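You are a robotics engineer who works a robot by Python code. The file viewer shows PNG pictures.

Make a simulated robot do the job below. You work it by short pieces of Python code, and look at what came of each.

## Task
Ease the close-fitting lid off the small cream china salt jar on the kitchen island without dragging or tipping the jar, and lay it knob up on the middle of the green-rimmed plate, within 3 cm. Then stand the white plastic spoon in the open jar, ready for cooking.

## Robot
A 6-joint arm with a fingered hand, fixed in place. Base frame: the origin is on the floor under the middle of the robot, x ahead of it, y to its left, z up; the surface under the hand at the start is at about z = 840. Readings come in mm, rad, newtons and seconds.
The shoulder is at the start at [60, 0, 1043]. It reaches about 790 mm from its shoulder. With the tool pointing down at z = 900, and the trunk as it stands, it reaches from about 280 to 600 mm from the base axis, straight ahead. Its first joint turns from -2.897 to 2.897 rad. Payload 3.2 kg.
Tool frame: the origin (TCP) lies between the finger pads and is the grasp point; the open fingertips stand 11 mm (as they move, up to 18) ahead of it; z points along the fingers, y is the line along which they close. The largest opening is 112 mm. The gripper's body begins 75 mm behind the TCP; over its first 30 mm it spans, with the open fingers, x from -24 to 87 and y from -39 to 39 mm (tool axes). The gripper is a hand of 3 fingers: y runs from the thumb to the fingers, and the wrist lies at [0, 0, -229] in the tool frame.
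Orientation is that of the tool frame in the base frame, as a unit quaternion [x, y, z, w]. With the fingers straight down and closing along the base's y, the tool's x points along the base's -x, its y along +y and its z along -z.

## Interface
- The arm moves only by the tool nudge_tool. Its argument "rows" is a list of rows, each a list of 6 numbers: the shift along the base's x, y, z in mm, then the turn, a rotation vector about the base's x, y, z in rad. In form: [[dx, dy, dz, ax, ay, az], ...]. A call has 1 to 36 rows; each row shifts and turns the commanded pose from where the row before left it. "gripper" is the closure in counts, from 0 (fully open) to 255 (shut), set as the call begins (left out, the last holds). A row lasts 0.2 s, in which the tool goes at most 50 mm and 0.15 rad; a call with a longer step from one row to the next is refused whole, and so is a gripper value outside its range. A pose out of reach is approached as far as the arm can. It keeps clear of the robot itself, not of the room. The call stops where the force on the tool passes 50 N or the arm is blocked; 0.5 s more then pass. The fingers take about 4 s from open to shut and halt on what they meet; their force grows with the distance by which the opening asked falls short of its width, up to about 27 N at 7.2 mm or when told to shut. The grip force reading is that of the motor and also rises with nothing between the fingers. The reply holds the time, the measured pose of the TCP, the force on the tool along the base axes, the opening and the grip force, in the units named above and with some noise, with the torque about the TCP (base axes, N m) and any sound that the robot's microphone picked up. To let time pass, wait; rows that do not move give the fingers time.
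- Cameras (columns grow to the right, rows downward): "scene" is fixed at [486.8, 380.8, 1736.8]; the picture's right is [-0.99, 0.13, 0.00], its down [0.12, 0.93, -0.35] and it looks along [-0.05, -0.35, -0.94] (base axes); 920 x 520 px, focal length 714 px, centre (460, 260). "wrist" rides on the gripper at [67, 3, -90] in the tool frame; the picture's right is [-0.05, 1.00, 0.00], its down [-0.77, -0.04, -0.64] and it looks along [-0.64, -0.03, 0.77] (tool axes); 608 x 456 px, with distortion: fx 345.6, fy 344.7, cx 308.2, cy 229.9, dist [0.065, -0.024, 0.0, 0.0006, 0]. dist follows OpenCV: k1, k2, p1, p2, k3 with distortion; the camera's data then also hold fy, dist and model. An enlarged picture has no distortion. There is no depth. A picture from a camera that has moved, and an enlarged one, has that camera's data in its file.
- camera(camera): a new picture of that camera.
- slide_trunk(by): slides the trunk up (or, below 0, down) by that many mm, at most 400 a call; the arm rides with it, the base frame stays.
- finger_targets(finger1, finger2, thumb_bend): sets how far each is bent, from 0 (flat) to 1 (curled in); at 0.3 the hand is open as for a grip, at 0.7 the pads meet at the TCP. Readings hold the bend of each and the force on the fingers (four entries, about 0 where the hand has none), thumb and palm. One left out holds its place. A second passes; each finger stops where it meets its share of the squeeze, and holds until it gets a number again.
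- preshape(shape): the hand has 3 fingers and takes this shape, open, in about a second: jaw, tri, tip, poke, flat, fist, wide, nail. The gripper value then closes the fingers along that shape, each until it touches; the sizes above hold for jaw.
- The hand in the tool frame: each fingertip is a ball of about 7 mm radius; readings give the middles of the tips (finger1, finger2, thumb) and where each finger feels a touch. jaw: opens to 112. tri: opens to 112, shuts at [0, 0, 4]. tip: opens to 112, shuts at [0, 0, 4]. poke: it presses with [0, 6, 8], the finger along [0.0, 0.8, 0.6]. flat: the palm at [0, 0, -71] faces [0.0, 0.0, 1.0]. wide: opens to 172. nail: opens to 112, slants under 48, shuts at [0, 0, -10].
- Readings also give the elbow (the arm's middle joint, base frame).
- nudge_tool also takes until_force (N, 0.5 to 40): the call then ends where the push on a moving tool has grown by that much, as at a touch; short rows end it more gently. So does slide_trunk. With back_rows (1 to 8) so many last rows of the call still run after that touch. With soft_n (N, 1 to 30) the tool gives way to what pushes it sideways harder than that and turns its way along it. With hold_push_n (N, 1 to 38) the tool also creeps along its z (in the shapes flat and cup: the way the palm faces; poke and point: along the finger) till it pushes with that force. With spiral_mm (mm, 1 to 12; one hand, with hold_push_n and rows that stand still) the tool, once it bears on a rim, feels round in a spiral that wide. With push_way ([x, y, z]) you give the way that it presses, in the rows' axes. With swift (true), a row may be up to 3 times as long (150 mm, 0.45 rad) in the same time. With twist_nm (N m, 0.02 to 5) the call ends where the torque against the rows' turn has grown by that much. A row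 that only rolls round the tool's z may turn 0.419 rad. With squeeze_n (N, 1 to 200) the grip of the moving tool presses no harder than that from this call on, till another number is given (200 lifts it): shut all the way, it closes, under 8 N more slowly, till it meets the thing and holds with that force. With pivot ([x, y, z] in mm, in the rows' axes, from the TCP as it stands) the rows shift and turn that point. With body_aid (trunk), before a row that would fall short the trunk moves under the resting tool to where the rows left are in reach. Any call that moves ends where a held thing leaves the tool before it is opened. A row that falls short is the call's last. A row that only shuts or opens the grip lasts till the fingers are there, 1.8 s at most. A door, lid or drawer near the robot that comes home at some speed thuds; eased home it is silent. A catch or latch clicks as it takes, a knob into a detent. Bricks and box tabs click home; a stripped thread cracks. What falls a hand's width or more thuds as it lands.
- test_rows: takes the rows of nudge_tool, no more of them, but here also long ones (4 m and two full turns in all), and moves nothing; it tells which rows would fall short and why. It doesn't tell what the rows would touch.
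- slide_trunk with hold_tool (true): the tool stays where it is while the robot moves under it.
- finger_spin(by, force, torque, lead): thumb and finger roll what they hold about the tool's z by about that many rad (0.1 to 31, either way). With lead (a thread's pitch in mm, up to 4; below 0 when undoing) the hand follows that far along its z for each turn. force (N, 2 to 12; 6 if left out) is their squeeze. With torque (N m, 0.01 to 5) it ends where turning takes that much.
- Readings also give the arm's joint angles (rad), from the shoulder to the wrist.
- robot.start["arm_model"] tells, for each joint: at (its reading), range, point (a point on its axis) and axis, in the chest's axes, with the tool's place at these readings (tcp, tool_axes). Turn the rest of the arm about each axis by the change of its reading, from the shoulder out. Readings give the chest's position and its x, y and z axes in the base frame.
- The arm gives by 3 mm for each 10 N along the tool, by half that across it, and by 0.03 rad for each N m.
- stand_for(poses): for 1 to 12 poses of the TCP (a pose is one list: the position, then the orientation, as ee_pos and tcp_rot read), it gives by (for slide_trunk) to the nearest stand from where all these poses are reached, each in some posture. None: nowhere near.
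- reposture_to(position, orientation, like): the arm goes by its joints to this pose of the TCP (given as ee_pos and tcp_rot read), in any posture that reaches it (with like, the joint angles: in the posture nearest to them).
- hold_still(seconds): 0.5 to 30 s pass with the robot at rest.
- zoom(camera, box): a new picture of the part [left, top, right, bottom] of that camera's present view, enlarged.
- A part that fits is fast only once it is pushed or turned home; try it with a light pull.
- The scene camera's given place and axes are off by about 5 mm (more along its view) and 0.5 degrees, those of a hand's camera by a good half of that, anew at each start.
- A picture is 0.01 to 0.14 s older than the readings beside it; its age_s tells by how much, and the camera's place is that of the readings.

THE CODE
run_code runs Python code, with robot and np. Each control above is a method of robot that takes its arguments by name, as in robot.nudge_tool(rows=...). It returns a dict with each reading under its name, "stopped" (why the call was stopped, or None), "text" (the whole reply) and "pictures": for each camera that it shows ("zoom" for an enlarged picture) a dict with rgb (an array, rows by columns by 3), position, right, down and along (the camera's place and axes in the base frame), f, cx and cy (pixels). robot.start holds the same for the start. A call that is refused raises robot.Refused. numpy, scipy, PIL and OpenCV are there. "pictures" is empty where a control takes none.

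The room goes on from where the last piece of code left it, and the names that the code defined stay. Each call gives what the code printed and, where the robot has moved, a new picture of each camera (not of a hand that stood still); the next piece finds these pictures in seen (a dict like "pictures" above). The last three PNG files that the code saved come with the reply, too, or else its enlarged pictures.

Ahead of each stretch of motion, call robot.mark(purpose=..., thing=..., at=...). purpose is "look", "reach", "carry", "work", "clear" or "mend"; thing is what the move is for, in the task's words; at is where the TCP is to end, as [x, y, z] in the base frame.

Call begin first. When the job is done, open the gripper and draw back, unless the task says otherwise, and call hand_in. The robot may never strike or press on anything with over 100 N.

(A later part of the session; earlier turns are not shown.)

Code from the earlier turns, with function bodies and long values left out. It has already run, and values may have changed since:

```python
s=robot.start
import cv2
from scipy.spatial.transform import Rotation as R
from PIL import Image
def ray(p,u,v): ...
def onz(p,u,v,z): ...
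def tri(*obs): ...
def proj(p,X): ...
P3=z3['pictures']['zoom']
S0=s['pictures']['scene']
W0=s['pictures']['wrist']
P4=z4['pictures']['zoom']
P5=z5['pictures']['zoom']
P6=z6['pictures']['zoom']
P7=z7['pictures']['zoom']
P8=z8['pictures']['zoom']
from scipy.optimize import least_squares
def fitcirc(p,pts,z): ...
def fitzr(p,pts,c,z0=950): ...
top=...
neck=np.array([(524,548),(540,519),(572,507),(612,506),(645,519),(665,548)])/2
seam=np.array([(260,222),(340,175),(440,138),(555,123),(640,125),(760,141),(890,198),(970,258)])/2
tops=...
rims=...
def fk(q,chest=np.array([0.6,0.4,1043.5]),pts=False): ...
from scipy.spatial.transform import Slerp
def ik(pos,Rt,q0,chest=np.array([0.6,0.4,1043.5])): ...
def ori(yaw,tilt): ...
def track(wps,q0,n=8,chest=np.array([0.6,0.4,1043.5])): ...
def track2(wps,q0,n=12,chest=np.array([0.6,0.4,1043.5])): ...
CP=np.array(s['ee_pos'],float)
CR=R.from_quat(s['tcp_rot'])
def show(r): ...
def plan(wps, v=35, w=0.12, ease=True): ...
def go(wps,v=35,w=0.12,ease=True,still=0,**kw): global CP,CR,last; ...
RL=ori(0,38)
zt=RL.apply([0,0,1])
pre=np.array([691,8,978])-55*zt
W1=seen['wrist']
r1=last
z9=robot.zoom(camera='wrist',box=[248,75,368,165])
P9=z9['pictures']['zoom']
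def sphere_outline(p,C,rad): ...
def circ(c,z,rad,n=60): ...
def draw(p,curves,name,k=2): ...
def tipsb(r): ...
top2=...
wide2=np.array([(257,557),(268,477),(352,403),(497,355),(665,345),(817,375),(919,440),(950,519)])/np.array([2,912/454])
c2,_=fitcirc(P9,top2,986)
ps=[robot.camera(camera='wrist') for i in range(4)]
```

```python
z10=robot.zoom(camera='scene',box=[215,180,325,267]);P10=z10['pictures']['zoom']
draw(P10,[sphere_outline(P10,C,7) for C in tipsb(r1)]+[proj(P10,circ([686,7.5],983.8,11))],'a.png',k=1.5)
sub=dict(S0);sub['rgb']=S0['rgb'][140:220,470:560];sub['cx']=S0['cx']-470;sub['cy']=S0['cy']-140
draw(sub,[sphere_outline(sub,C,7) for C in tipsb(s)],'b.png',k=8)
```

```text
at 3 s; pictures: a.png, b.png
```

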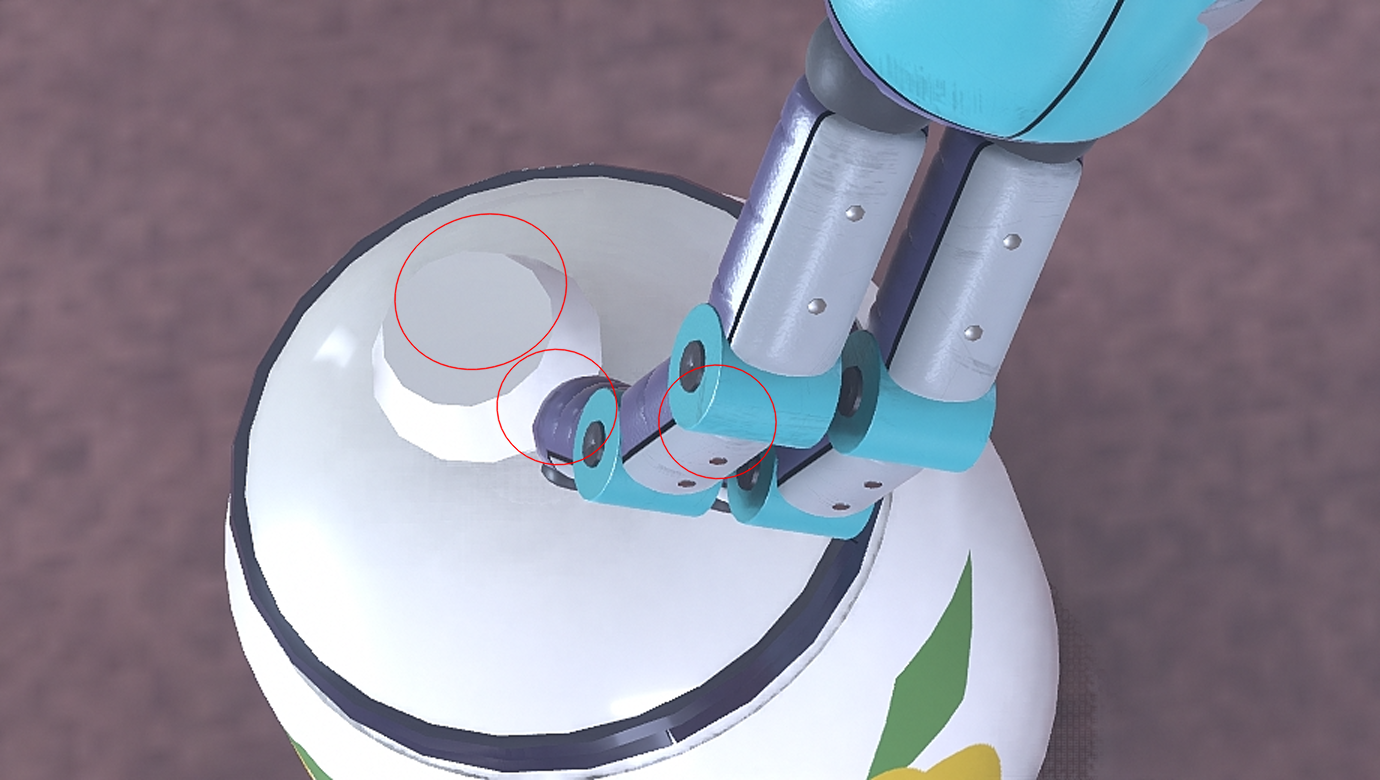

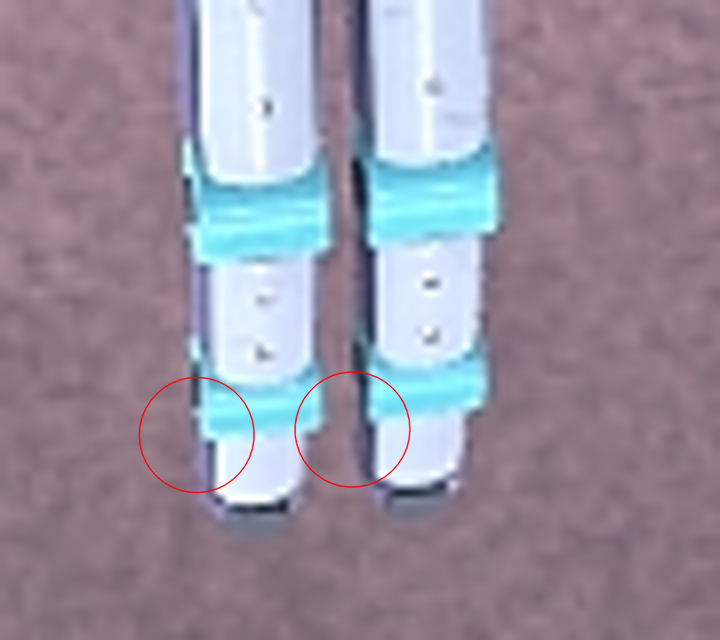

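```python
za=robot.zoom(camera='wrist',box=[140,130,460,280]);Pa=za['pictures']['zoom']
print({k:v for k,v in Pa.items() if k!='rgb'},Pa['rgb'].shape)
draw(Pa,[],'a.png',k=2)
draw(W0,[sphere_outline(W0,C,7) for C in tipsb(s)],'b.png')
```

```text
{'position': array([ 547.6,    9.9, 1050.6]), 'right': array([0.034, 0.999, 0.029]), 'down': array([ 0.216, -0.035,  0.976]), 'along': array([ 0.976, -0.027, -0.217]), 'f': 664.9, 'cx': 319.4, 'cy': 274.7, 'age_s': 0.04} (454, 608, 3)
at 3 s; pictures: a.png, b.png
```

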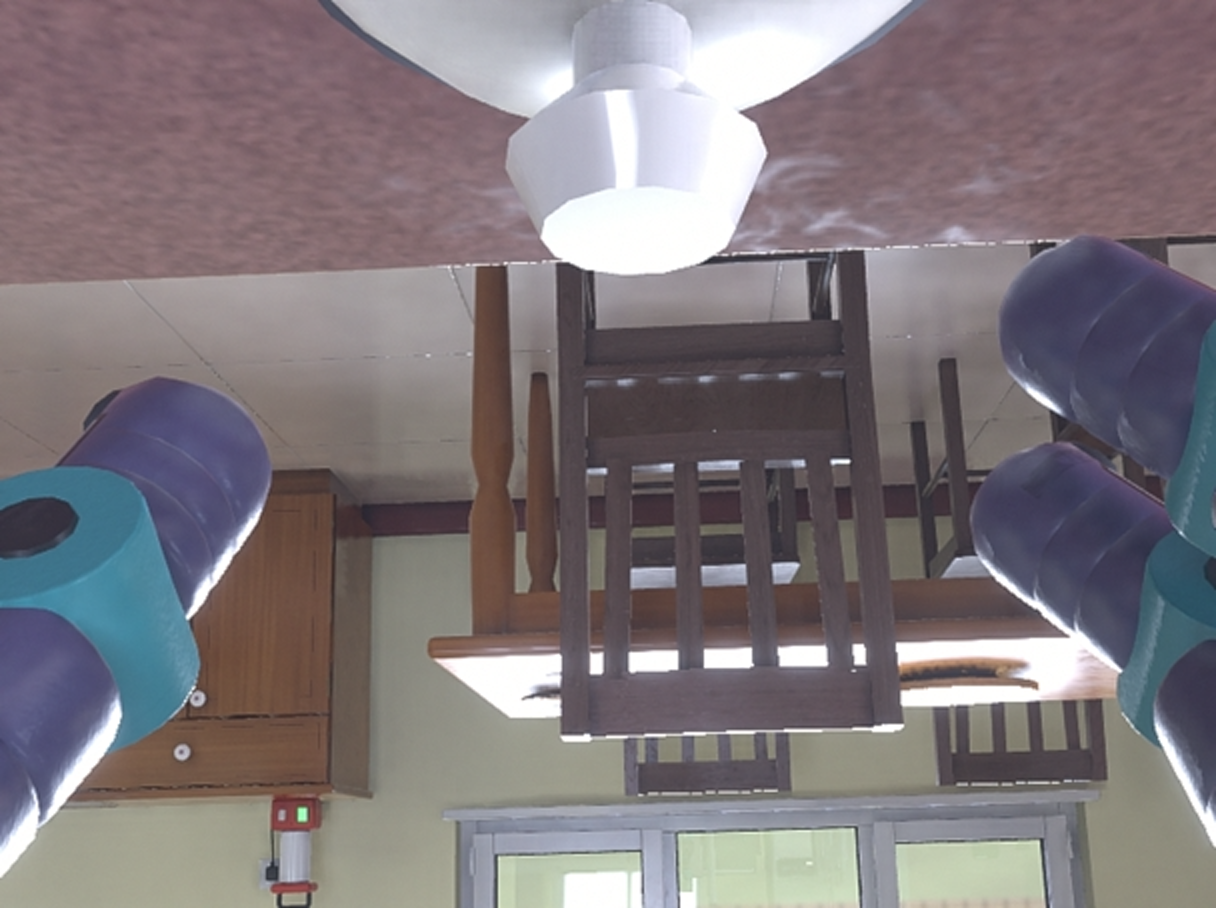

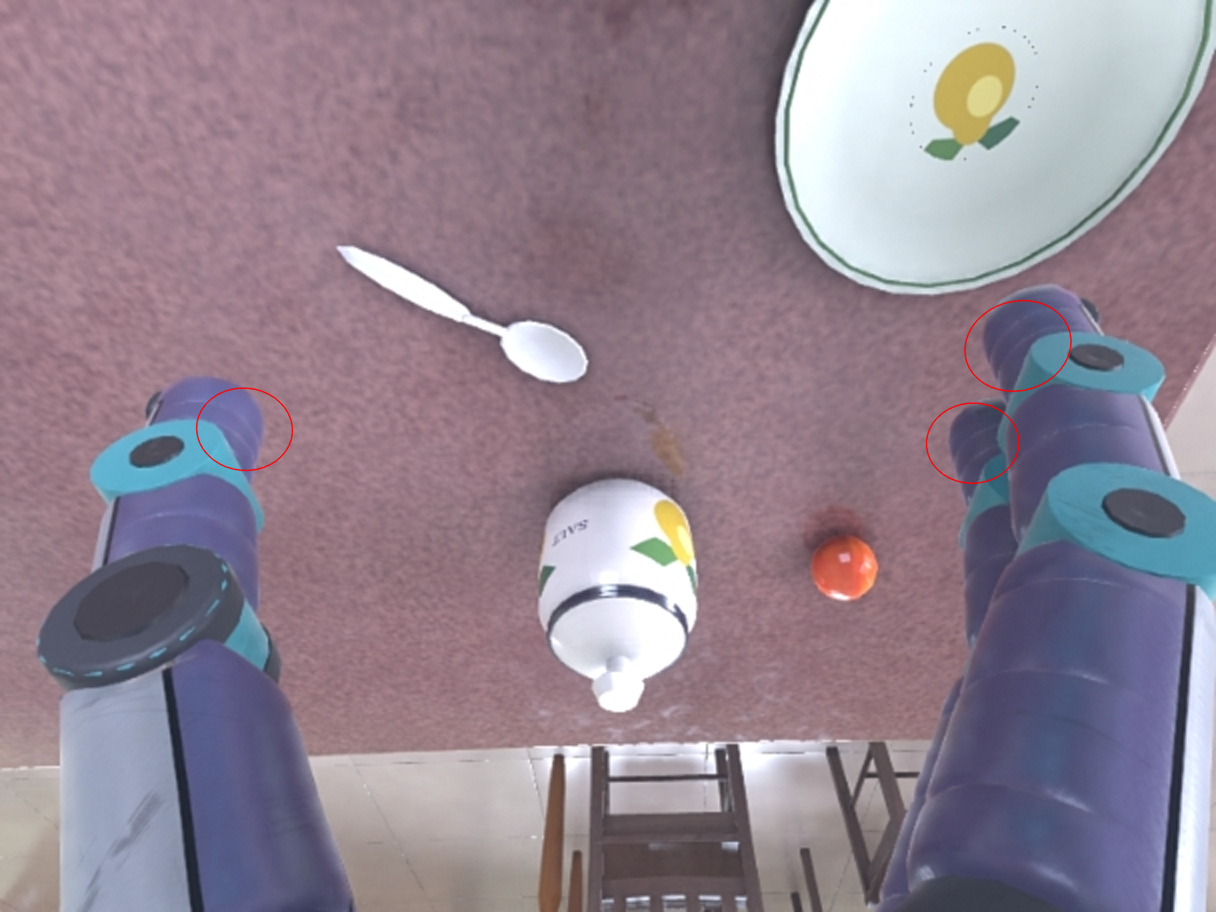

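```python
def corr(p,e):
    B=np.array([p['right'],p['down'],p['along']],float).T
    q=dict(p);q['position']=np.array(p['position'])+B@e[:3]
    Bn=B@R.from_rotvec(e[3:6]).as_matrix()
    q['right'],q['down'],q['along']=Bn.T;return q
def raydist(p,u,v,X):
    o,d=ray(p,u,v);w=X-o;return w-d*(w@d)
def tb(r,t): return np.array(r['ee_pos'])+R.from_quat(r['tcp_rot']).apply(t)
tipobs=[(Pa,tb(r1,[0,-36.8,3.2]),np.array([(160,377),(200,384),(235,402),(260,432),(271,470),(264,505)])/2),
(Pa,tb(r1,[9.8,36.2,4.1]),np.array([(1080,236),(1036,255),(1008,288),(999,325),(1006,362),(1030,392)])/2),
(Pa,tb(r1,[-9.8,36.2,4.1]),np.array([(1050,442),(1006,458),(980,485),(970,518),(977,552),(1000,583)])/2),
(W0,tb(s,[0,-63.4,3.5]),np.array([(205,376),(235,384),(256,402),(264,425)])/2),
(W0,tb(s,[9.8,62.5,4.5]),np.array([(1045,285),(1010,295),(990,314),(983,338),(990,366)])/2),
(W0,tb(s,[-9.8,62.5,4.5]),np.array([(985,401),(960,412),(949,435),(953,462)])/2)]
ptobs=[((P5,460.5,263.5),(P6,288,131)),((P5,402,228),(P6,222.5,203)),((P5,440,328),(P6,349,168)),((P3,564,70),(P4,53,105)),((P3,458,244),(P4,303,241)),((P3,424,312),(P4,388,273)),((P3,347,447),(P4,539,349)),((S0,246,382),(W0,422,284))]
def res(x):
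    ew,es=x[:6],x[6:12];K=x[12:16];rt=x[16];o=[]
    e0=ew+x[17:23];e1=ew+x[23:29]
    o+=list(ew/[2,2,5,.005,.005,.005])+list(es/[4,4,9,.008,.008,.008])+[(rt-7)/.3]+list(x[17:29]/([.3,.3,.3,.001,.001,.001]*2))
    for p,C,pts in tipobs:
        q=corr(p,ew);o+=[(np.linalg.norm(raydist(q,u,v,C))-rt)/.8 for u,v in pts]
    for p,e,pts in((P9,e1,top2),(P7,e0,top),(P8,es,tops)):
        q=corr(p,e);o+=[(np.linalg.norm(onz(q,u,v,K[2])[:2]-K[:2])-K[3])/.25 for u,v in pts]
    for a,b in ptobs:
        oa,da=ray(corr(a[0],es),*a[1:]);ob,db=ray(corr(b[0],e0),*b[1:]);n=np.cross(da,db);o.append((oa-ob)@n/np.linalg.norm(n)/.6)
    o+=list(raydist(corr(P10,es),592/1.5,434/1.5,tb(r1,[-9.8,36.2,4.1]))/.8)
    o+=list(raydist(corr(S0,es),470+252/8,140+462/8,tb(s,[-9.8,62.5,4.5]))/1.2)
    o+=list(raydist(corr(S0,es),470+412/8,140+447/8,tb(s,[9.8,62.5,4.5]))/1.2)
    return np.array(o)
sol=least_squares(res,np.r_[np.zeros(12),689,8,983,11,7,np.zeros(12)],x_scale='jac')
x=sol.x;EW=x[:6];ES=x[6:12];print(EW,ES,x[12:17],sol.cost,len(sol.fun))
print(np.sqrt(np.diag(np.linalg.inv(sol.jac.T@sol.jac)))[12:16])
E0=EW+x[17:23]
for a,b in ptobs: print(tri((corr(a[0],ES),*a[1:]),(corr(b[0],E0),*b[1:])))
K=x[12:16]
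print('wide',fitzr(corr(P9,EW+x[23:29]),wide2,K[:2],976))
print('seam',fitzr(corr(P7,E0),seam,K[:2],940),'neck',fitzr(corr(P7,E0),neck,K[:2],960))
```

```text
[ 0.925  0.308  6.946  0.003 -0.002 -0.002] [-5.381 -1.38   4.791  0.003 -0.    -0.001] [692.152   7.391 982.201  10.958   7.119] 16.152798763469857 112
[0.859 0.402 0.654 0.061]
(array([423.526, 181.291, 843.077]), [0.4, 0.4])
(array([444.823, 164.327, 844.351]), [0.3, 0.3])
(array([435.575, 205.172, 843.898]), [0.1, 0.1])
(array([ 479.365, -131.309,  842.287]), [0.2, 0.2])
(array([519.872, -70.056, 847.81 ]), [0.1, 0.1])
(array([532.749, -48.383, 845.457]), [0.4, 0.4])
(array([561.123,  -6.386, 844.181]), [0.0, 0.0])
(array([730.275, 170.207, 855.647]), [0.2, 0.2])
wide (array([973.211,  14.927]), np.float64(0.064799342464541))
seam (array([939.518,  43.597]), np.float64(0.3400674978885263)) neck (array([957.3  ,   7.029]), np.float64(0.25405264208086287))
at 3 s; pictures: none, as the robot has not moved
```

```python
RL=ori(0,28)
robot.mark(purpose='reach',thing='lid of the salt jar',at=[690.5,6,978])
r=go([([690.5+.7,6.05+.8,978+.5],RL)],v=12,w=0.05,gripper=152,still=2)
print(tipsb(r))
```

```text
stopped None; t 4.7; ee_pos [689.8, 7.5, 979.5]; tcp_rot [0.001, 0.97, 0.002, 0.243]; wrist_force [0.1, 0.2, 0.2]; moment [-0.02, -0.04, 0.03]; width 45.7; finger_force 0.1; bend [0.54, 0.54, 0.53]; finger forces [0.1, 0.0, 0.0, 0.0, 0.0, 0.0]; fingertips [[10.1, 29.2, 4.1], [-9.8, 28.4, 3.9], [0.3, -30.0, 3.4]]; joint angles [-0.01, 0.946, 0.0, 0.787, -0.293, 1.077, -1.848]; {'mean force': [0.19, -0.02, -0.45], 'shape': 'jaw', "joints allow a turn about the tool's z of": [4.712, -1.047], 'chest position': [0.5, 0.4, 1043.5]}
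[[682.854  36.743 971.25 ]
 [700.309  35.884 980.805]
 [691.109 -22.487 976.229]]
at 5 s; pictures: scene, wrist
```

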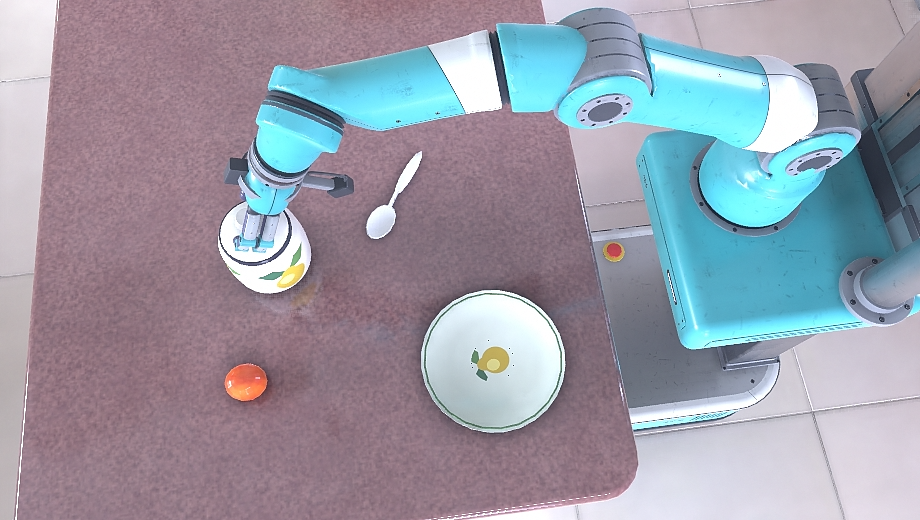

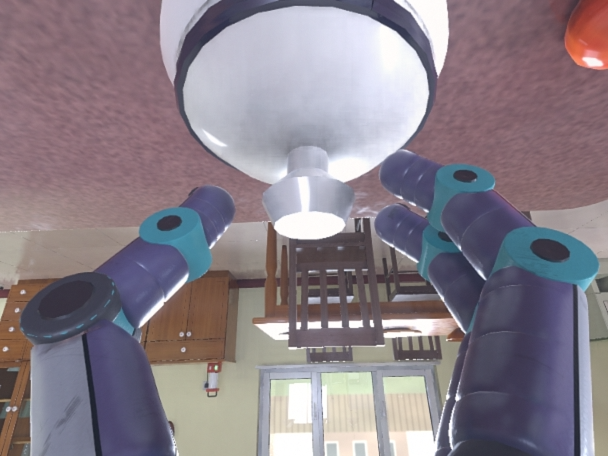

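```python
r2=last
zb=robot.zoom(camera='wrist',box=[190,110,440,290]);Pb=zb['pictures']['zoom'];q=corr(Pb,EW)
draw(q,[sphere_outline(q,C,7) for C in tipsb(r2)]+[proj(q,circ(K[:2],K[2],K[3])),proj(q,circ(K[:2],973.2,14.9))],'a.png')
```

```text
at 5 s; pictures: a.png
```

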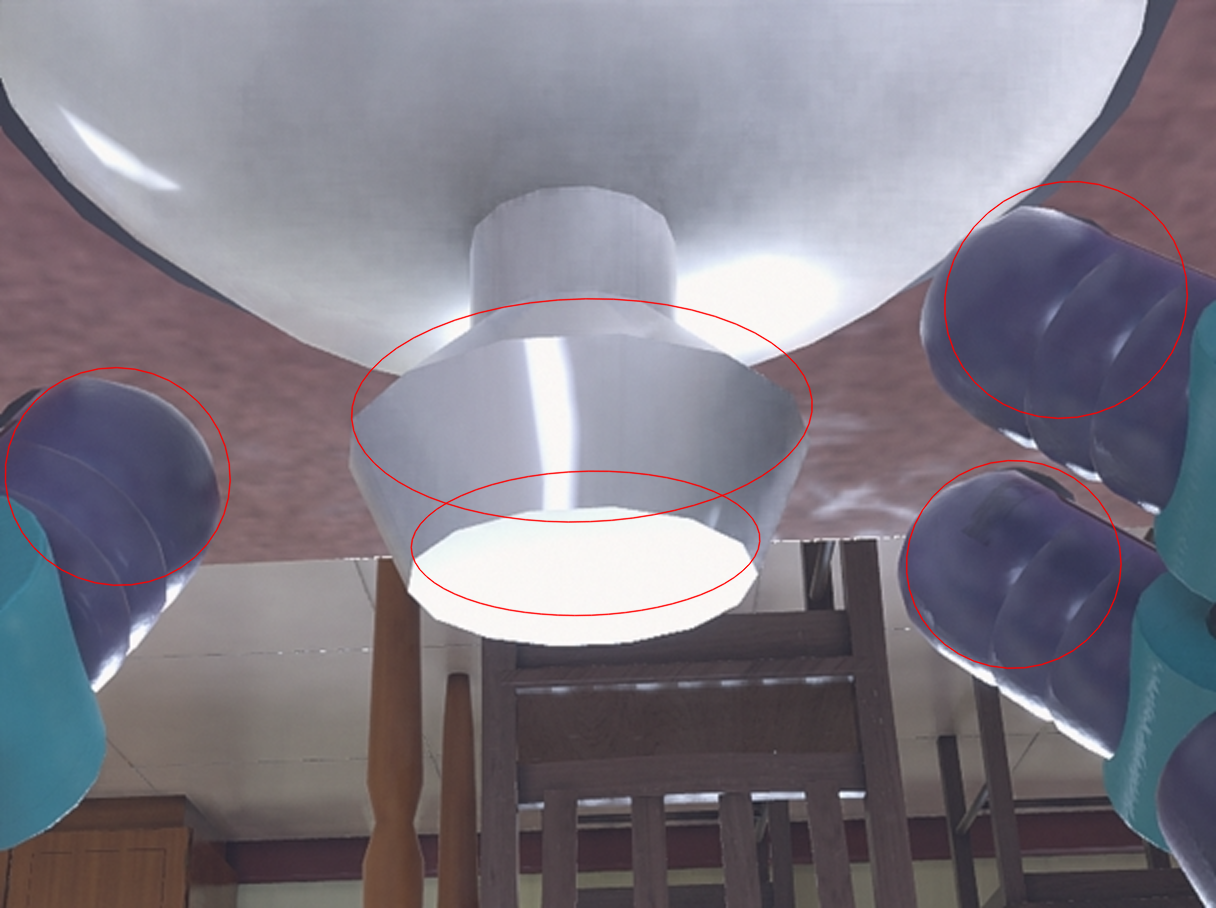

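```python
robot.mark(purpose='reach',thing='lid of the salt jar',at=[690.5,7,978])
last=robot.nudge_tool(rows=[[0]*6]*3,gripper=255,squeeze_n=7);show(last);print(last['text'])
```

```text
stopped None; t 6.7; ee_pos [690.0, 7.3, 979.4]; tcp_rot [0.0, 0.97, 0.001, 0.243]; wrist_force [0.6, -0.8, -0.4]; moment [-0.03, -0.02, 0.02]; width 22.5; finger_force 7.2; bend [0.62, 0.63, 0.62]; finger forces [3.3, 2.8, 0.0, 0.0, 6.3, 0.0]; fingertips [[9.4, 17.9, 4.2], [-9.9, 17.2, 4.3], [-0.4, -17.8, 3.1]]; joint angles [-0.01, 0.944, 0.0, 0.789, -0.293, 1.075, -1.848]; {'mean force': [0.04, 0.04, 0.45], 'shape': 'jaw', 'touch': [[6.8, 14.9, 2.0], [-6.8, 12.6, 4.9], [1.5, -12.4, 4.6]], "joints allow a turn about the tool's z of": [4.712, -1.047], 'chest position': [0.7, 0.3, 1043.5]}
t: 6.7
ee_pos: [690.0, 7.3, 979.4]
tcp_rot: [0.0, 0.97, 0.001, 0.243]
wrist_force: [0.6, -0.8, -0.4]
mean force: [0.04, 0.04, 0.45]
moment: [-0.03, -0.02, 0.02]
width: 22.5
finger_force: 7.2
shape: jaw
bend: [0.62, 0.63, 0.62]
finger forces: [3.3, 2.8, 0.0, 0.0, 6.3, 0.0]
fingertips: [[9.4, 17.9, 4.2], [-9.9, 17.2, 4.3], [-0.4, -17.8, 3.1]]
touch: [[6.8, 14.9, 2.0], [-6.8, 12.6, 4.9], [1.5, -12.4, 4.6]]
joint angles: [-0.01, 0.944, 0.0, 0.789, -0.293, 1.075, -1.848]
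elbow: [318.9, 2.6, 1189.8]
joints allow a turn about the tool's z of: [4.712, -1.047]
trunk travel left (down, up): [-526.0, 64.0]
chest position: [0.7, 0.3, 1043.5]
chest axes: [[1.0, 0.0, -0.0001], [0.0, 1.0, 0.0], [0.0001, 0.0, 1.0]]
at 7 s; pictures: scene, wrist
```

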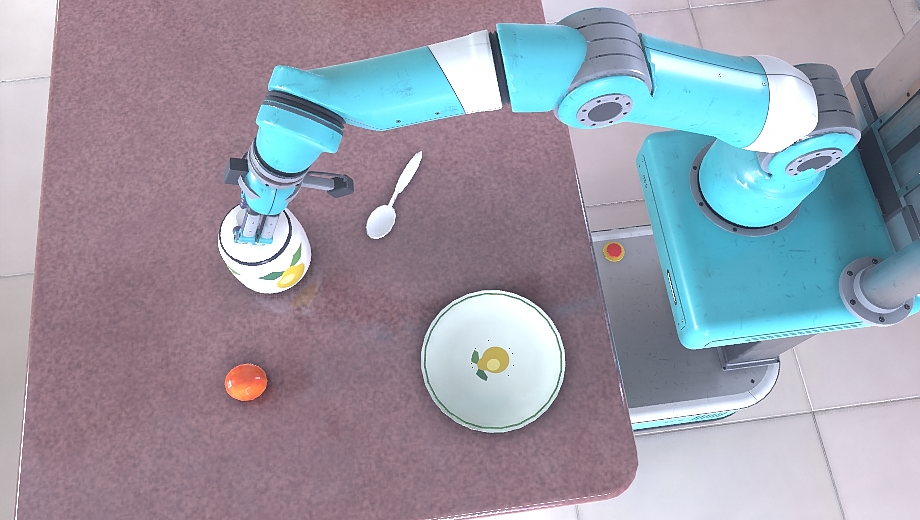

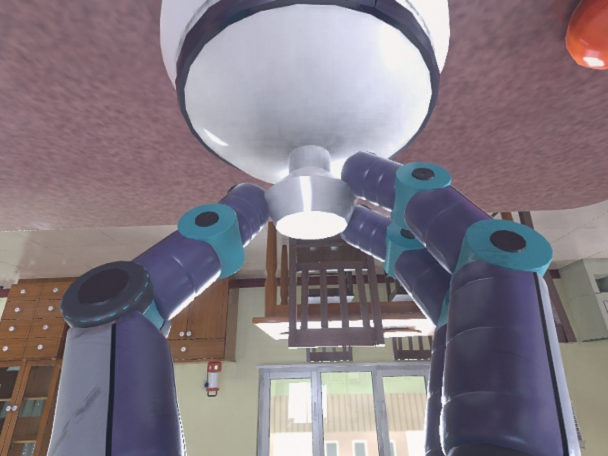

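```python
robot.mark(purpose='work',thing='lid of the salt jar',at=[690,7,1005])
r=go([(CP+[0,0,5],CR)],v=1,ease=False,still=3,squeeze_n=12)
zc=robot.zoom(camera='wrist',box=[140,0,480,255])
zd=robot.zoom(camera='scene',box=[190,180,345,310])
```

```text
stopped None; t 8.3; ee_pos [690.1, 6.3, 983.4]; tcp_rot [0.0, 0.97, 0.002, 0.243]; wrist_force [0.4, -0.7, -1.0]; moment [0.01, 0.02, 0.01]; width 21.2; finger_force 12.3; bend [0.63, 0.63, 0.63]; finger forces [4.9, 5.5, 0.0, 0.0, 9.4, 0.0]; fingertips [[10.7, 16.2, 4.3], [-9.9, 17.2, 4.3], [0.5, -16.9, 3.3]]; joint angles [-0.01, 0.942, 0.0, 0.773, -0.3, 1.096, -1.855]; {'mean force': [0.01, -0.14, -0.93], 'shape': 'jaw', 'touch': [[6.2, 14.1, 2.2], [-7.1, 12.4, 6.0], [1.6, -12.2, 5.3]], "joints allow a turn about the tool's z of": [4.887, -1.047], 'chest position': [0.7, 0.4, 1043.5]}
at 8 s; pictures: scene, wrist, 040_zoom.png, 041_zoom.png
```

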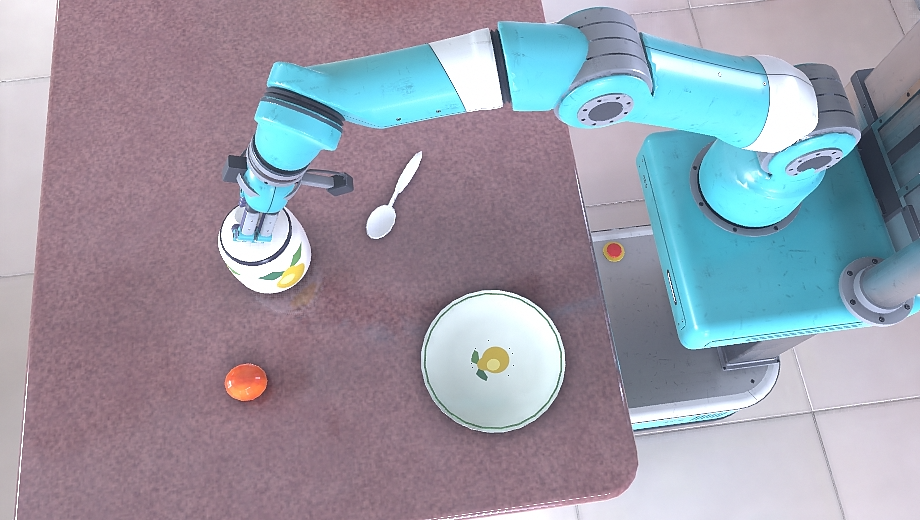

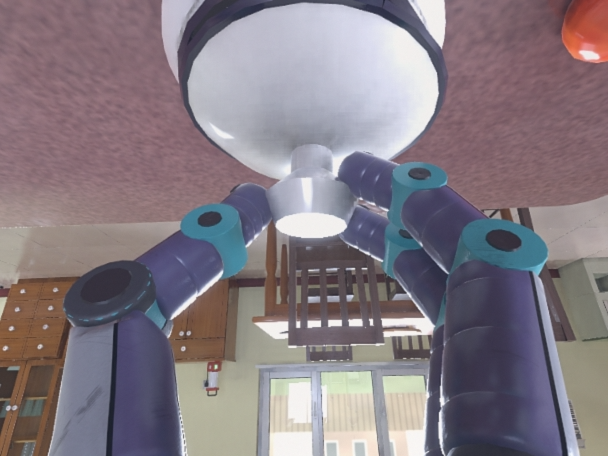

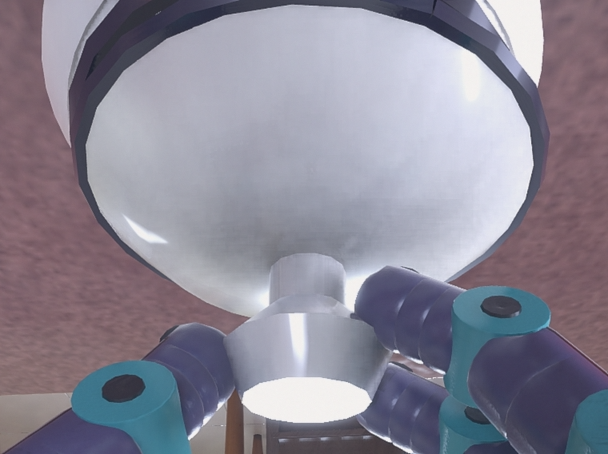

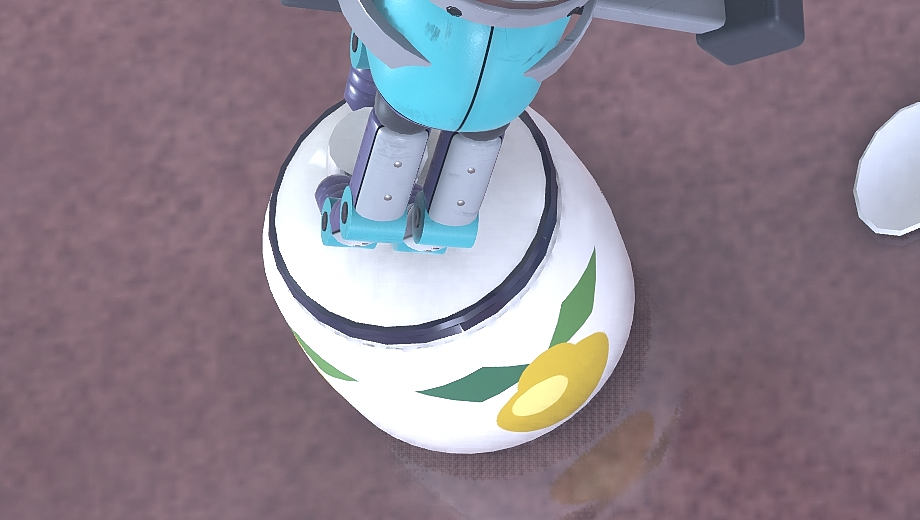

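```python
robot.mark(purpose='work',thing='lid of the salt jar',at=[690,6,1004])
rows=[[0,-.3,1.5,0,0,0],[0,-.3,2,0,0,0],[0,0,2,0,0,0],[0,0,2.5,0,0,0],[0,0,3,0,0,0],[0,0,3,0,0,0],[0,0,3.5,0,0,0],[0,0,3.5,0,0,0]]
last=robot.nudge_tool(rows=rows,until_force=2.5);show(last)
if not last['stopped']: CP=CP+np.sum(rows,0)[:3]
zd=robot.zoom(camera='scene',box=[190,180,345,310])
```

```text
stopped None; t 10.4; ee_pos [691.0, 5.7, 1004.9]; tcp_rot [0.0, 0.97, 0.001, 0.243]; wrist_force [0.5, 0.4, -0.9]; moment [-0.03, 0.01, 0.03]; width 19.1; finger_force 11.6; bend [0.63, 0.64, 0.64]; finger forces [6.3, 4.7, 0.1, 0.0, 9.4, 0.0]; fingertips [[10.7, 16.2, 4.3], [-9.7, 15.4, 4.4], [0.0, -15.9, 2.4]]; joint angles [-0.009, 0.953, 0.0, 0.672, -0.333, 1.206, -1.894]; {'shape': 'jaw', 'touch': [[6.9, 14.0, 3.2], [-6.2, 12.2, 3.7], [1.1, -11.2, 4.7]], "joints allow a turn about the tool's z of": [4.887, -1.047], 'chest position': [0.7, 0.3, 1043.5]}
at 10 s; pictures: scene, wrist, 044_zoom.png
```

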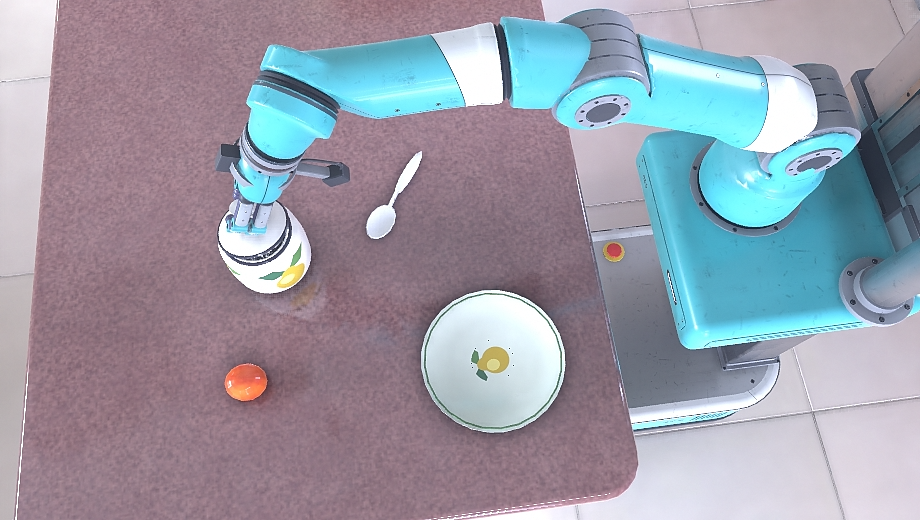

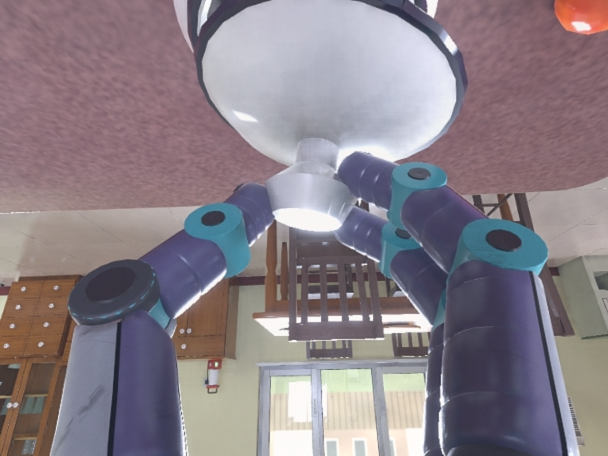

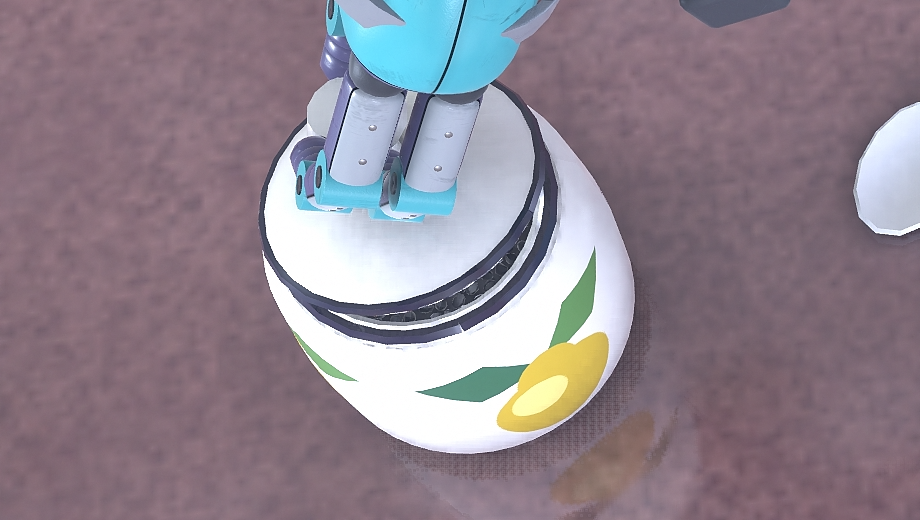

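```python
r3=last;W3=seen['wrist'];Pd=zd['pictures']['zoom']
zc=robot.zoom(camera='wrist',box=[160,0,490,247]);Pc=zc['pictures']['zoom']
draw(Pc,[],'a.png')
w=robot.camera(camera='wrist')['pictures']['wrist']
Image.fromarray(np.hstack([W3['rgb'],w['rgb']])).save('b.png')
```

```text
at 10 s; pictures: a.png, b.png
```

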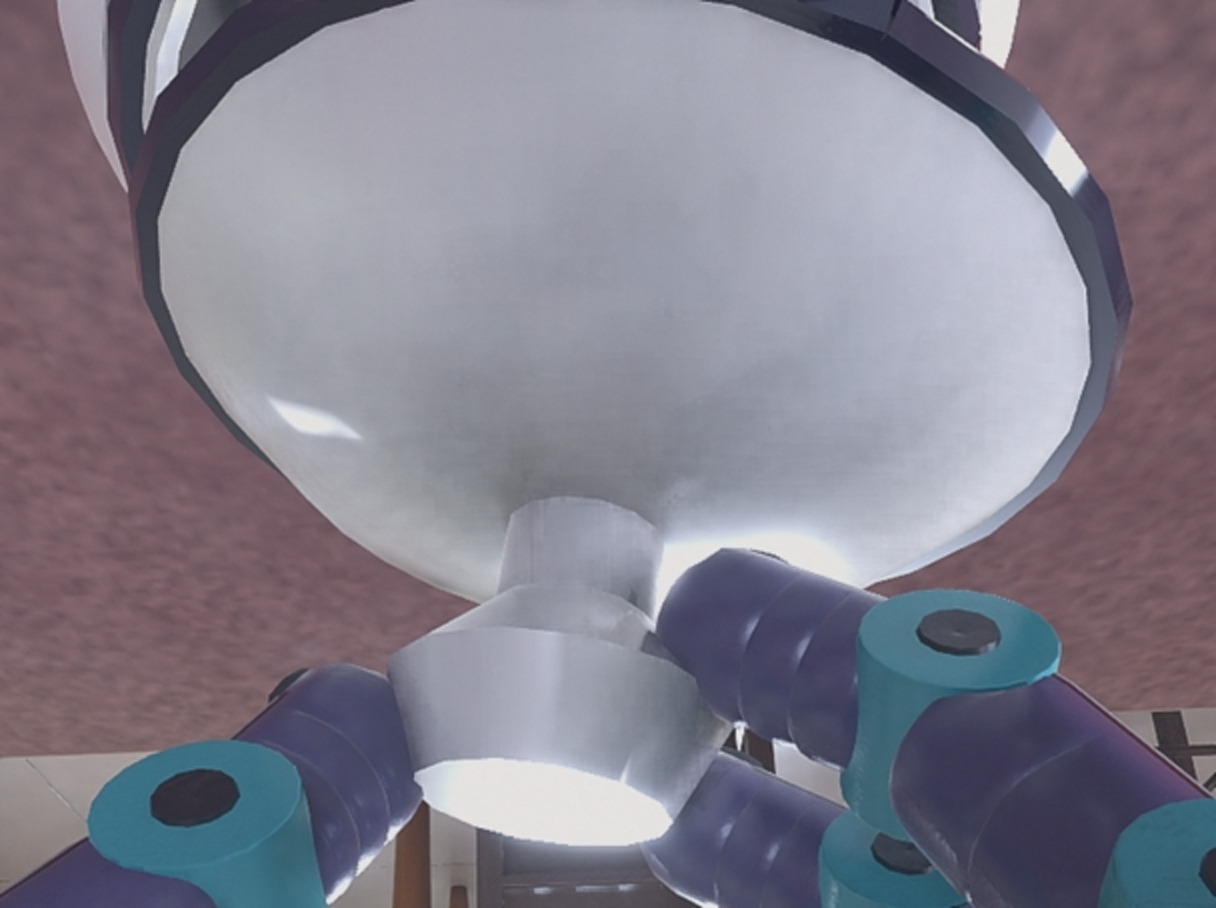

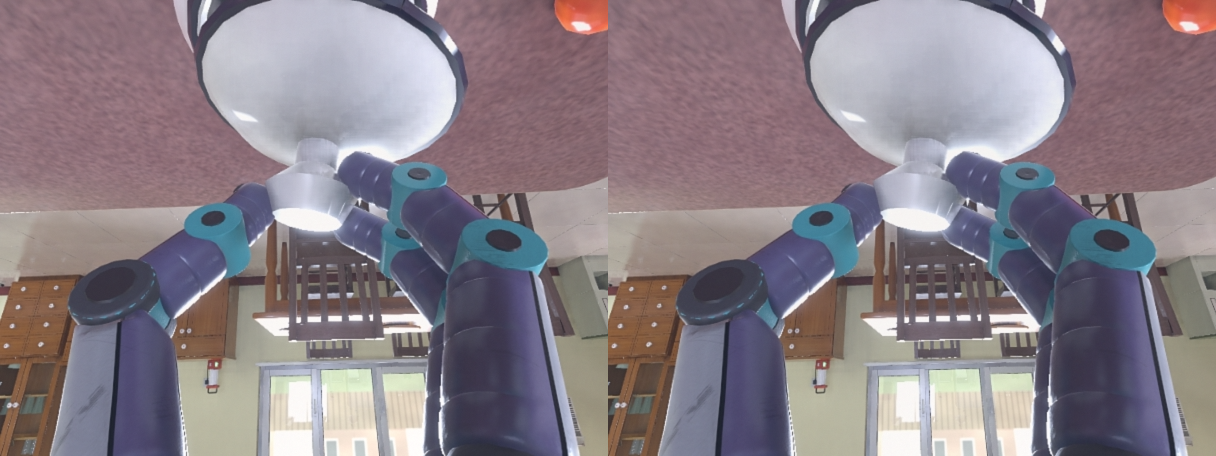

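```python
print(fitzr(corr(P8,ES),rims,K[:2],940))
def lidfit(obs,x0):
    def f(x):
        n=np.array([x[3],x[4],1.]);n/=np.linalg.norm(n);o=[]
        for p,pts,dz,rad in obs:
            C=x[:3]+n*dz
            for u,v in pts:
                a,d=ray(p,u,v);X=a+d*((C-a)@n)/(d@n);o.append(np.linalg.norm(X-C)-rad)
        return o
    r=least_squares(f,np.r_[x0,0,0]);n=np.r_[r.x[3:],1];return r.x[:3],n/np.linalg.norm(n),np.abs(r.fun).max()
q=corr(Pc,EW)
C,n,e=lidfit([(q,np.array([(414,775),(445,761),(500,758),(565,767),(625,784),(662,806),(673,824),(655,840),(600,846),(530,838),(470,822),(427,800)])/2,0,10.96),
(q,np.array([(388,660),(440,632),(545,629),(665,660)])/2,-9,14.93),
(q,np.array([(186,357),(160,290),(158,215),(180,145),(238,80),(326,26),(870,55),(975,122),(1050,205),(1087,290),(1089,365),(1068,435),(1025,490)])/2,-40.2,40.6)],[692,7,1005])
print(C,n,e,np.degrees(np.arccos(n[2])))
for T in tipsb(r3):
    w=T-C;print('tip h',w@n+9,'r',np.linalg.norm(w-n*(w@n)))
Rt=R.from_quat(r3['tcp_rot']);LC=Rt.inv().apply(C-np.array(r3['ee_pos']));LN=Rt.inv().apply(n);print(LC,LN)
print('seam centre',C-42.7*n)
```

```text
(array([942.5  ,  40.566]), np.float64(0.7022346040760183))
[ 693.277    5.417 1006.984] [ 0.119 -0.181  0.976] 0.3569416896006654 12.519662986543691
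tip h -5.7728519761602985 r 16.323033597149436
tip h 5.825412544370286 r 17.534940123352584
tip h 7.559861392734737 r 16.151746450080008
[-2.991 -0.28  -0.765] [-0.565 -0.179 -0.805]
seam centre [688.186  13.148 965.3  ]
at 10 s; pictures: none, as the robot has not moved
```

```python
last=robot.hold_still(seconds=1.0);show(last)
zc2=robot.zoom(camera='wrist',box=[160,0,490,247]);Pc2=zc2['pictures']['zoom']
draw(Pc2,[],'a.png')
```

```text
stopped None; t 11.4; ee_pos [691.0, 5.7, 1004.6]; tcp_rot [0.0, 0.97, 0.001, 0.243]; wrist_force [0.7, 0.2, -1.1]; moment [-0.01, -0.01, -0.01]; width 19.1; finger_force 12.3; bend [0.63, 0.64, 0.64]; finger forces [6.3, 4.7, 0.1, 0.0, 9.5, 0.1]; fingertips [[10.7, 16.2, 4.3], [-9.7, 15.4, 4.4], [0.0, -15.9, 2.4]]; joint angles [-0.009, 0.953, 0.0, 0.672, -0.333, 1.206, -1.892]; {'mean force': [-0.31, 0.08, -0.9], 'shape': 'jaw', 'touch': [[6.6, 13.6, 3.5], [-6.4, 12.0, 3.6], [1.1, -10.7, 4.5]], 'chest position': [0.7, 0.4, 1043.5]}
at 11 s; pictures: scene, wrist, a.png
```

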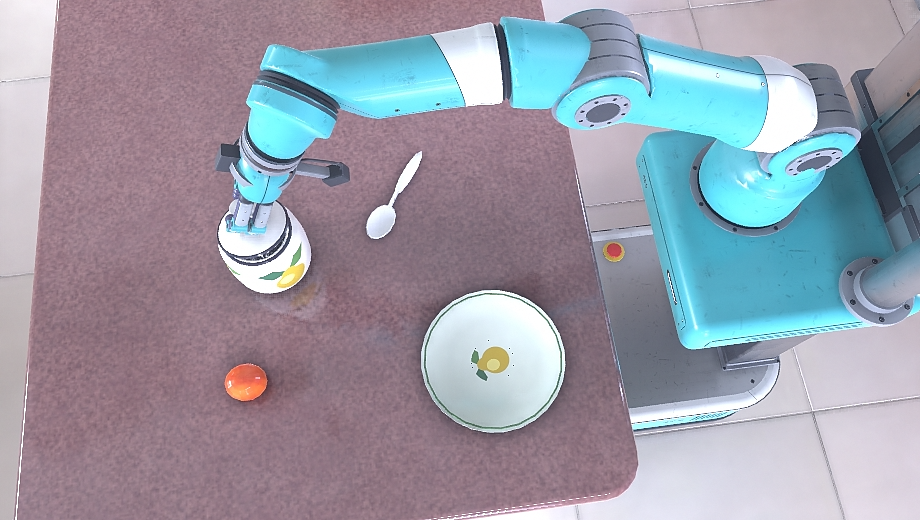

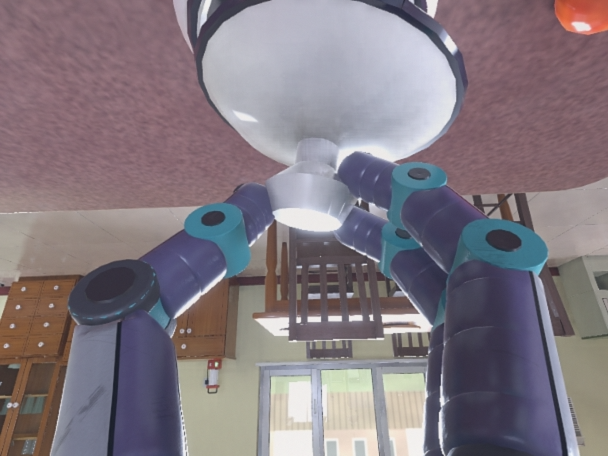

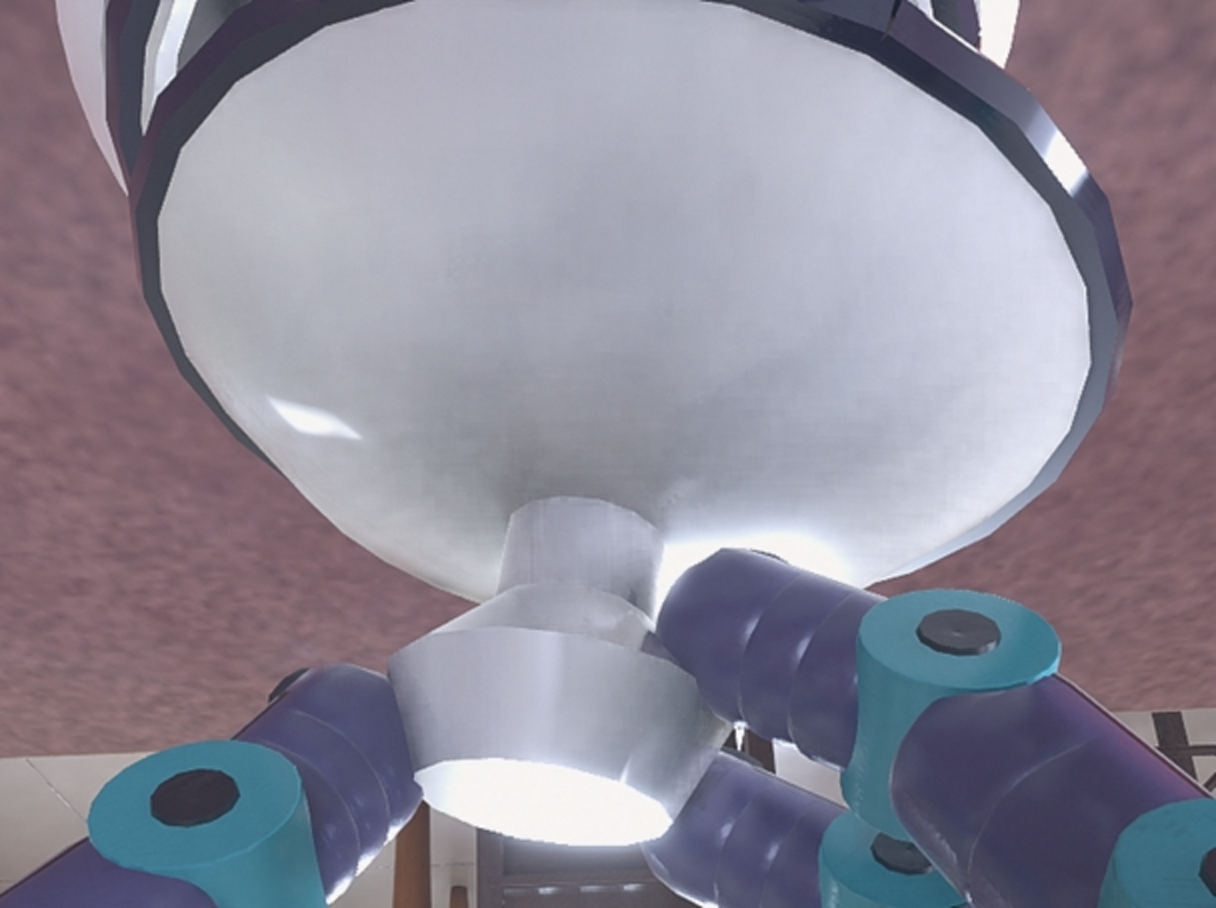

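```python
plate_rim=[(228,255),(243,175),(290,105),(370,50),(460,33),(550,50),(635,108),(682,180),(697,255),(685,340),(637,420),(560,476),(470,496),(380,481),(295,428),(245,350)]
for z in (850,858,865): print(z,fitcirc(corr(P5,ES),plate_rim,z))
ax=np.cross(n,[0,0,1]);lev=R.from_rotvec(ax/np.linalg.norm(ax)*np.arccos(n[2]))
RP=R.from_rotvec([0,0,np.radians(-10)])*lev*CR
PC=np.array([423.5,182])
tgt=np.r_[PC,875+42.7]-RP.apply(LC);print(tgt)
sl=Slerp([0,1],R.concatenate([CR,RP]))
wps=[(CP+[-3,1,12],sl(.03)),(CP+[-16,8,21],sl(.1)),(CP+[-50,30,23],sl(.25)),(CP+[-100,64,12],sl(.45)),([470,152,955],sl(.9)),(tgt+[8,-5,14],sl(1)),(tgt,RP)]
rows=plan(wps,v=15);print(len(rows),robot.test_rows(rows=rows)['text'])
qq=r3['joint angles']
for p,rr in wps: qq,e=ik(np.array(p),rr,qq);print(qq,round(e,2))
```

```text
850 (array([423.344, 179.768,  90.998]), np.float64(0.881106315910273))
858 (array([423.964, 181.557,  90.174]), np.float64(0.8731217273380167))
865 (array([424.506, 183.122,  89.452]), np.float64(0.8661352138578451))
[421.495 182.225 915.347]
26 every row is in reach
fingertips at the last pose, as now bent (base frame): [[418.0, 198.0, 904.0], [434.0, 195.0, 916.0], [419.0, 165.0, 916.0]]
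[-0.017  0.93   0.     0.674 -0.357  1.229 -1.885] 0.0
[-0.039  0.837  0.     0.826 -0.367  1.151 -1.815] 0.0
[-0.107  0.665  0.     1.146 -0.414  0.97  -1.614] 0.0
[-0.227  0.506  0.     1.478 -0.57   0.803 -1.271] 0.0
[-0.615  0.394  0.     1.968 -1.139  0.76  -0.304] 0.0
[-0.76   0.425  0.     2.055 -1.248  0.809 -0.057] 0.0
[-0.787  0.455  0.     2.076 -1.287  0.796  0.03 ] 0.0
at 11 s; pictures: scene, wrist
```

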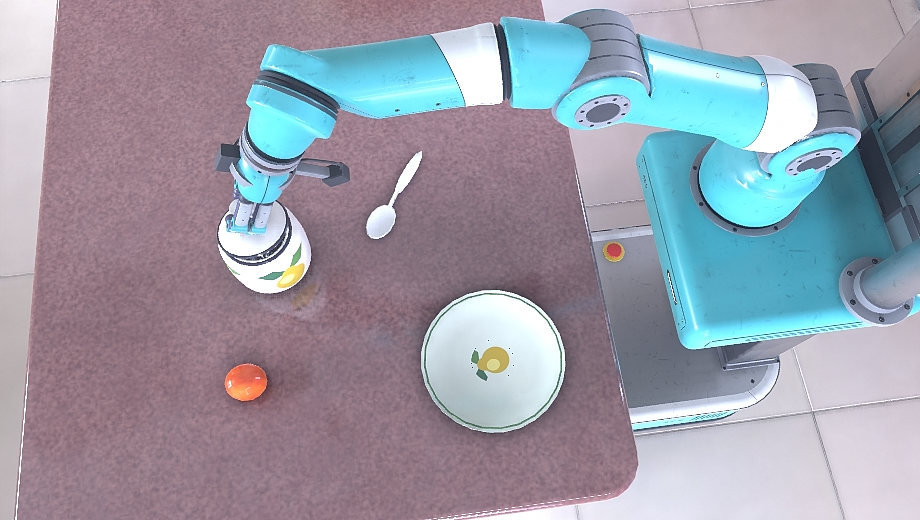

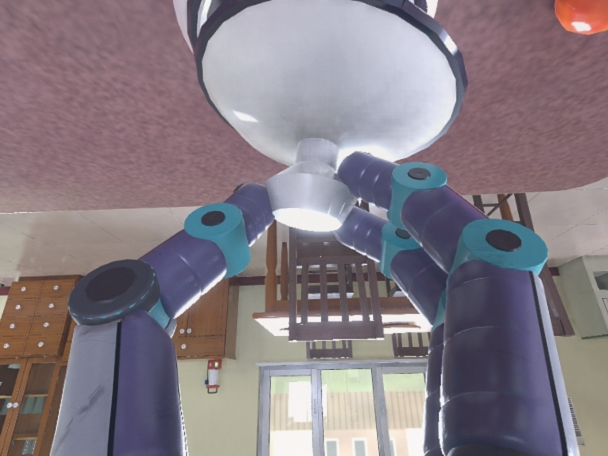

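```python
robot.mark(purpose='carry',thing='lid of the salt jar',at=[421.5,182,892])
r=go(wps,v=15,still=3)
ze=robot.zoom(camera='scene',box=[205,190,325,300]);Pe=ze['pictures']['zoom']
zf=robot.zoom(camera='scene',box=[400,280,585,440]);Pf=zf['pictures']['zoom']
```

```text
stopped None; t 17.2; ee_pos [420.9, 182.4, 915.4]; tcp_rot [0.06, 0.949, -0.113, 0.288]; wrist_force [-0.6, 0.5, -0.3]; moment [0.01, 0.04, -0.03]; width 19.8; finger_force 11.5; bend [0.63, 0.64, 0.64]; finger forces [7.3, 4.3, 0.0, 0.0, 9.9, 0.0]; fingertips [[10.7, 16.2, 4.3], [-10.0, 15.9, 4.4], [0.0, -15.9, 2.4]]; joint angles [-0.785, 0.45, 0.0, 2.077, -1.278, 0.791, 0.021]; {'mean force': [0.34, -0.04, -1.4], 'shape': 'jaw', 'touch': [[7.7, 13.9, 3.1], [-6.6, 11.3, 3.6], [0.6, -11.0, 3.8]], "joints allow a turn about the tool's z of": [2.967, -2.967], 'chest position': [0.6, 0.4, 1043.5]}
at 17 s; pictures: scene, wrist, 054_zoom.png, 055_zoom.png
```

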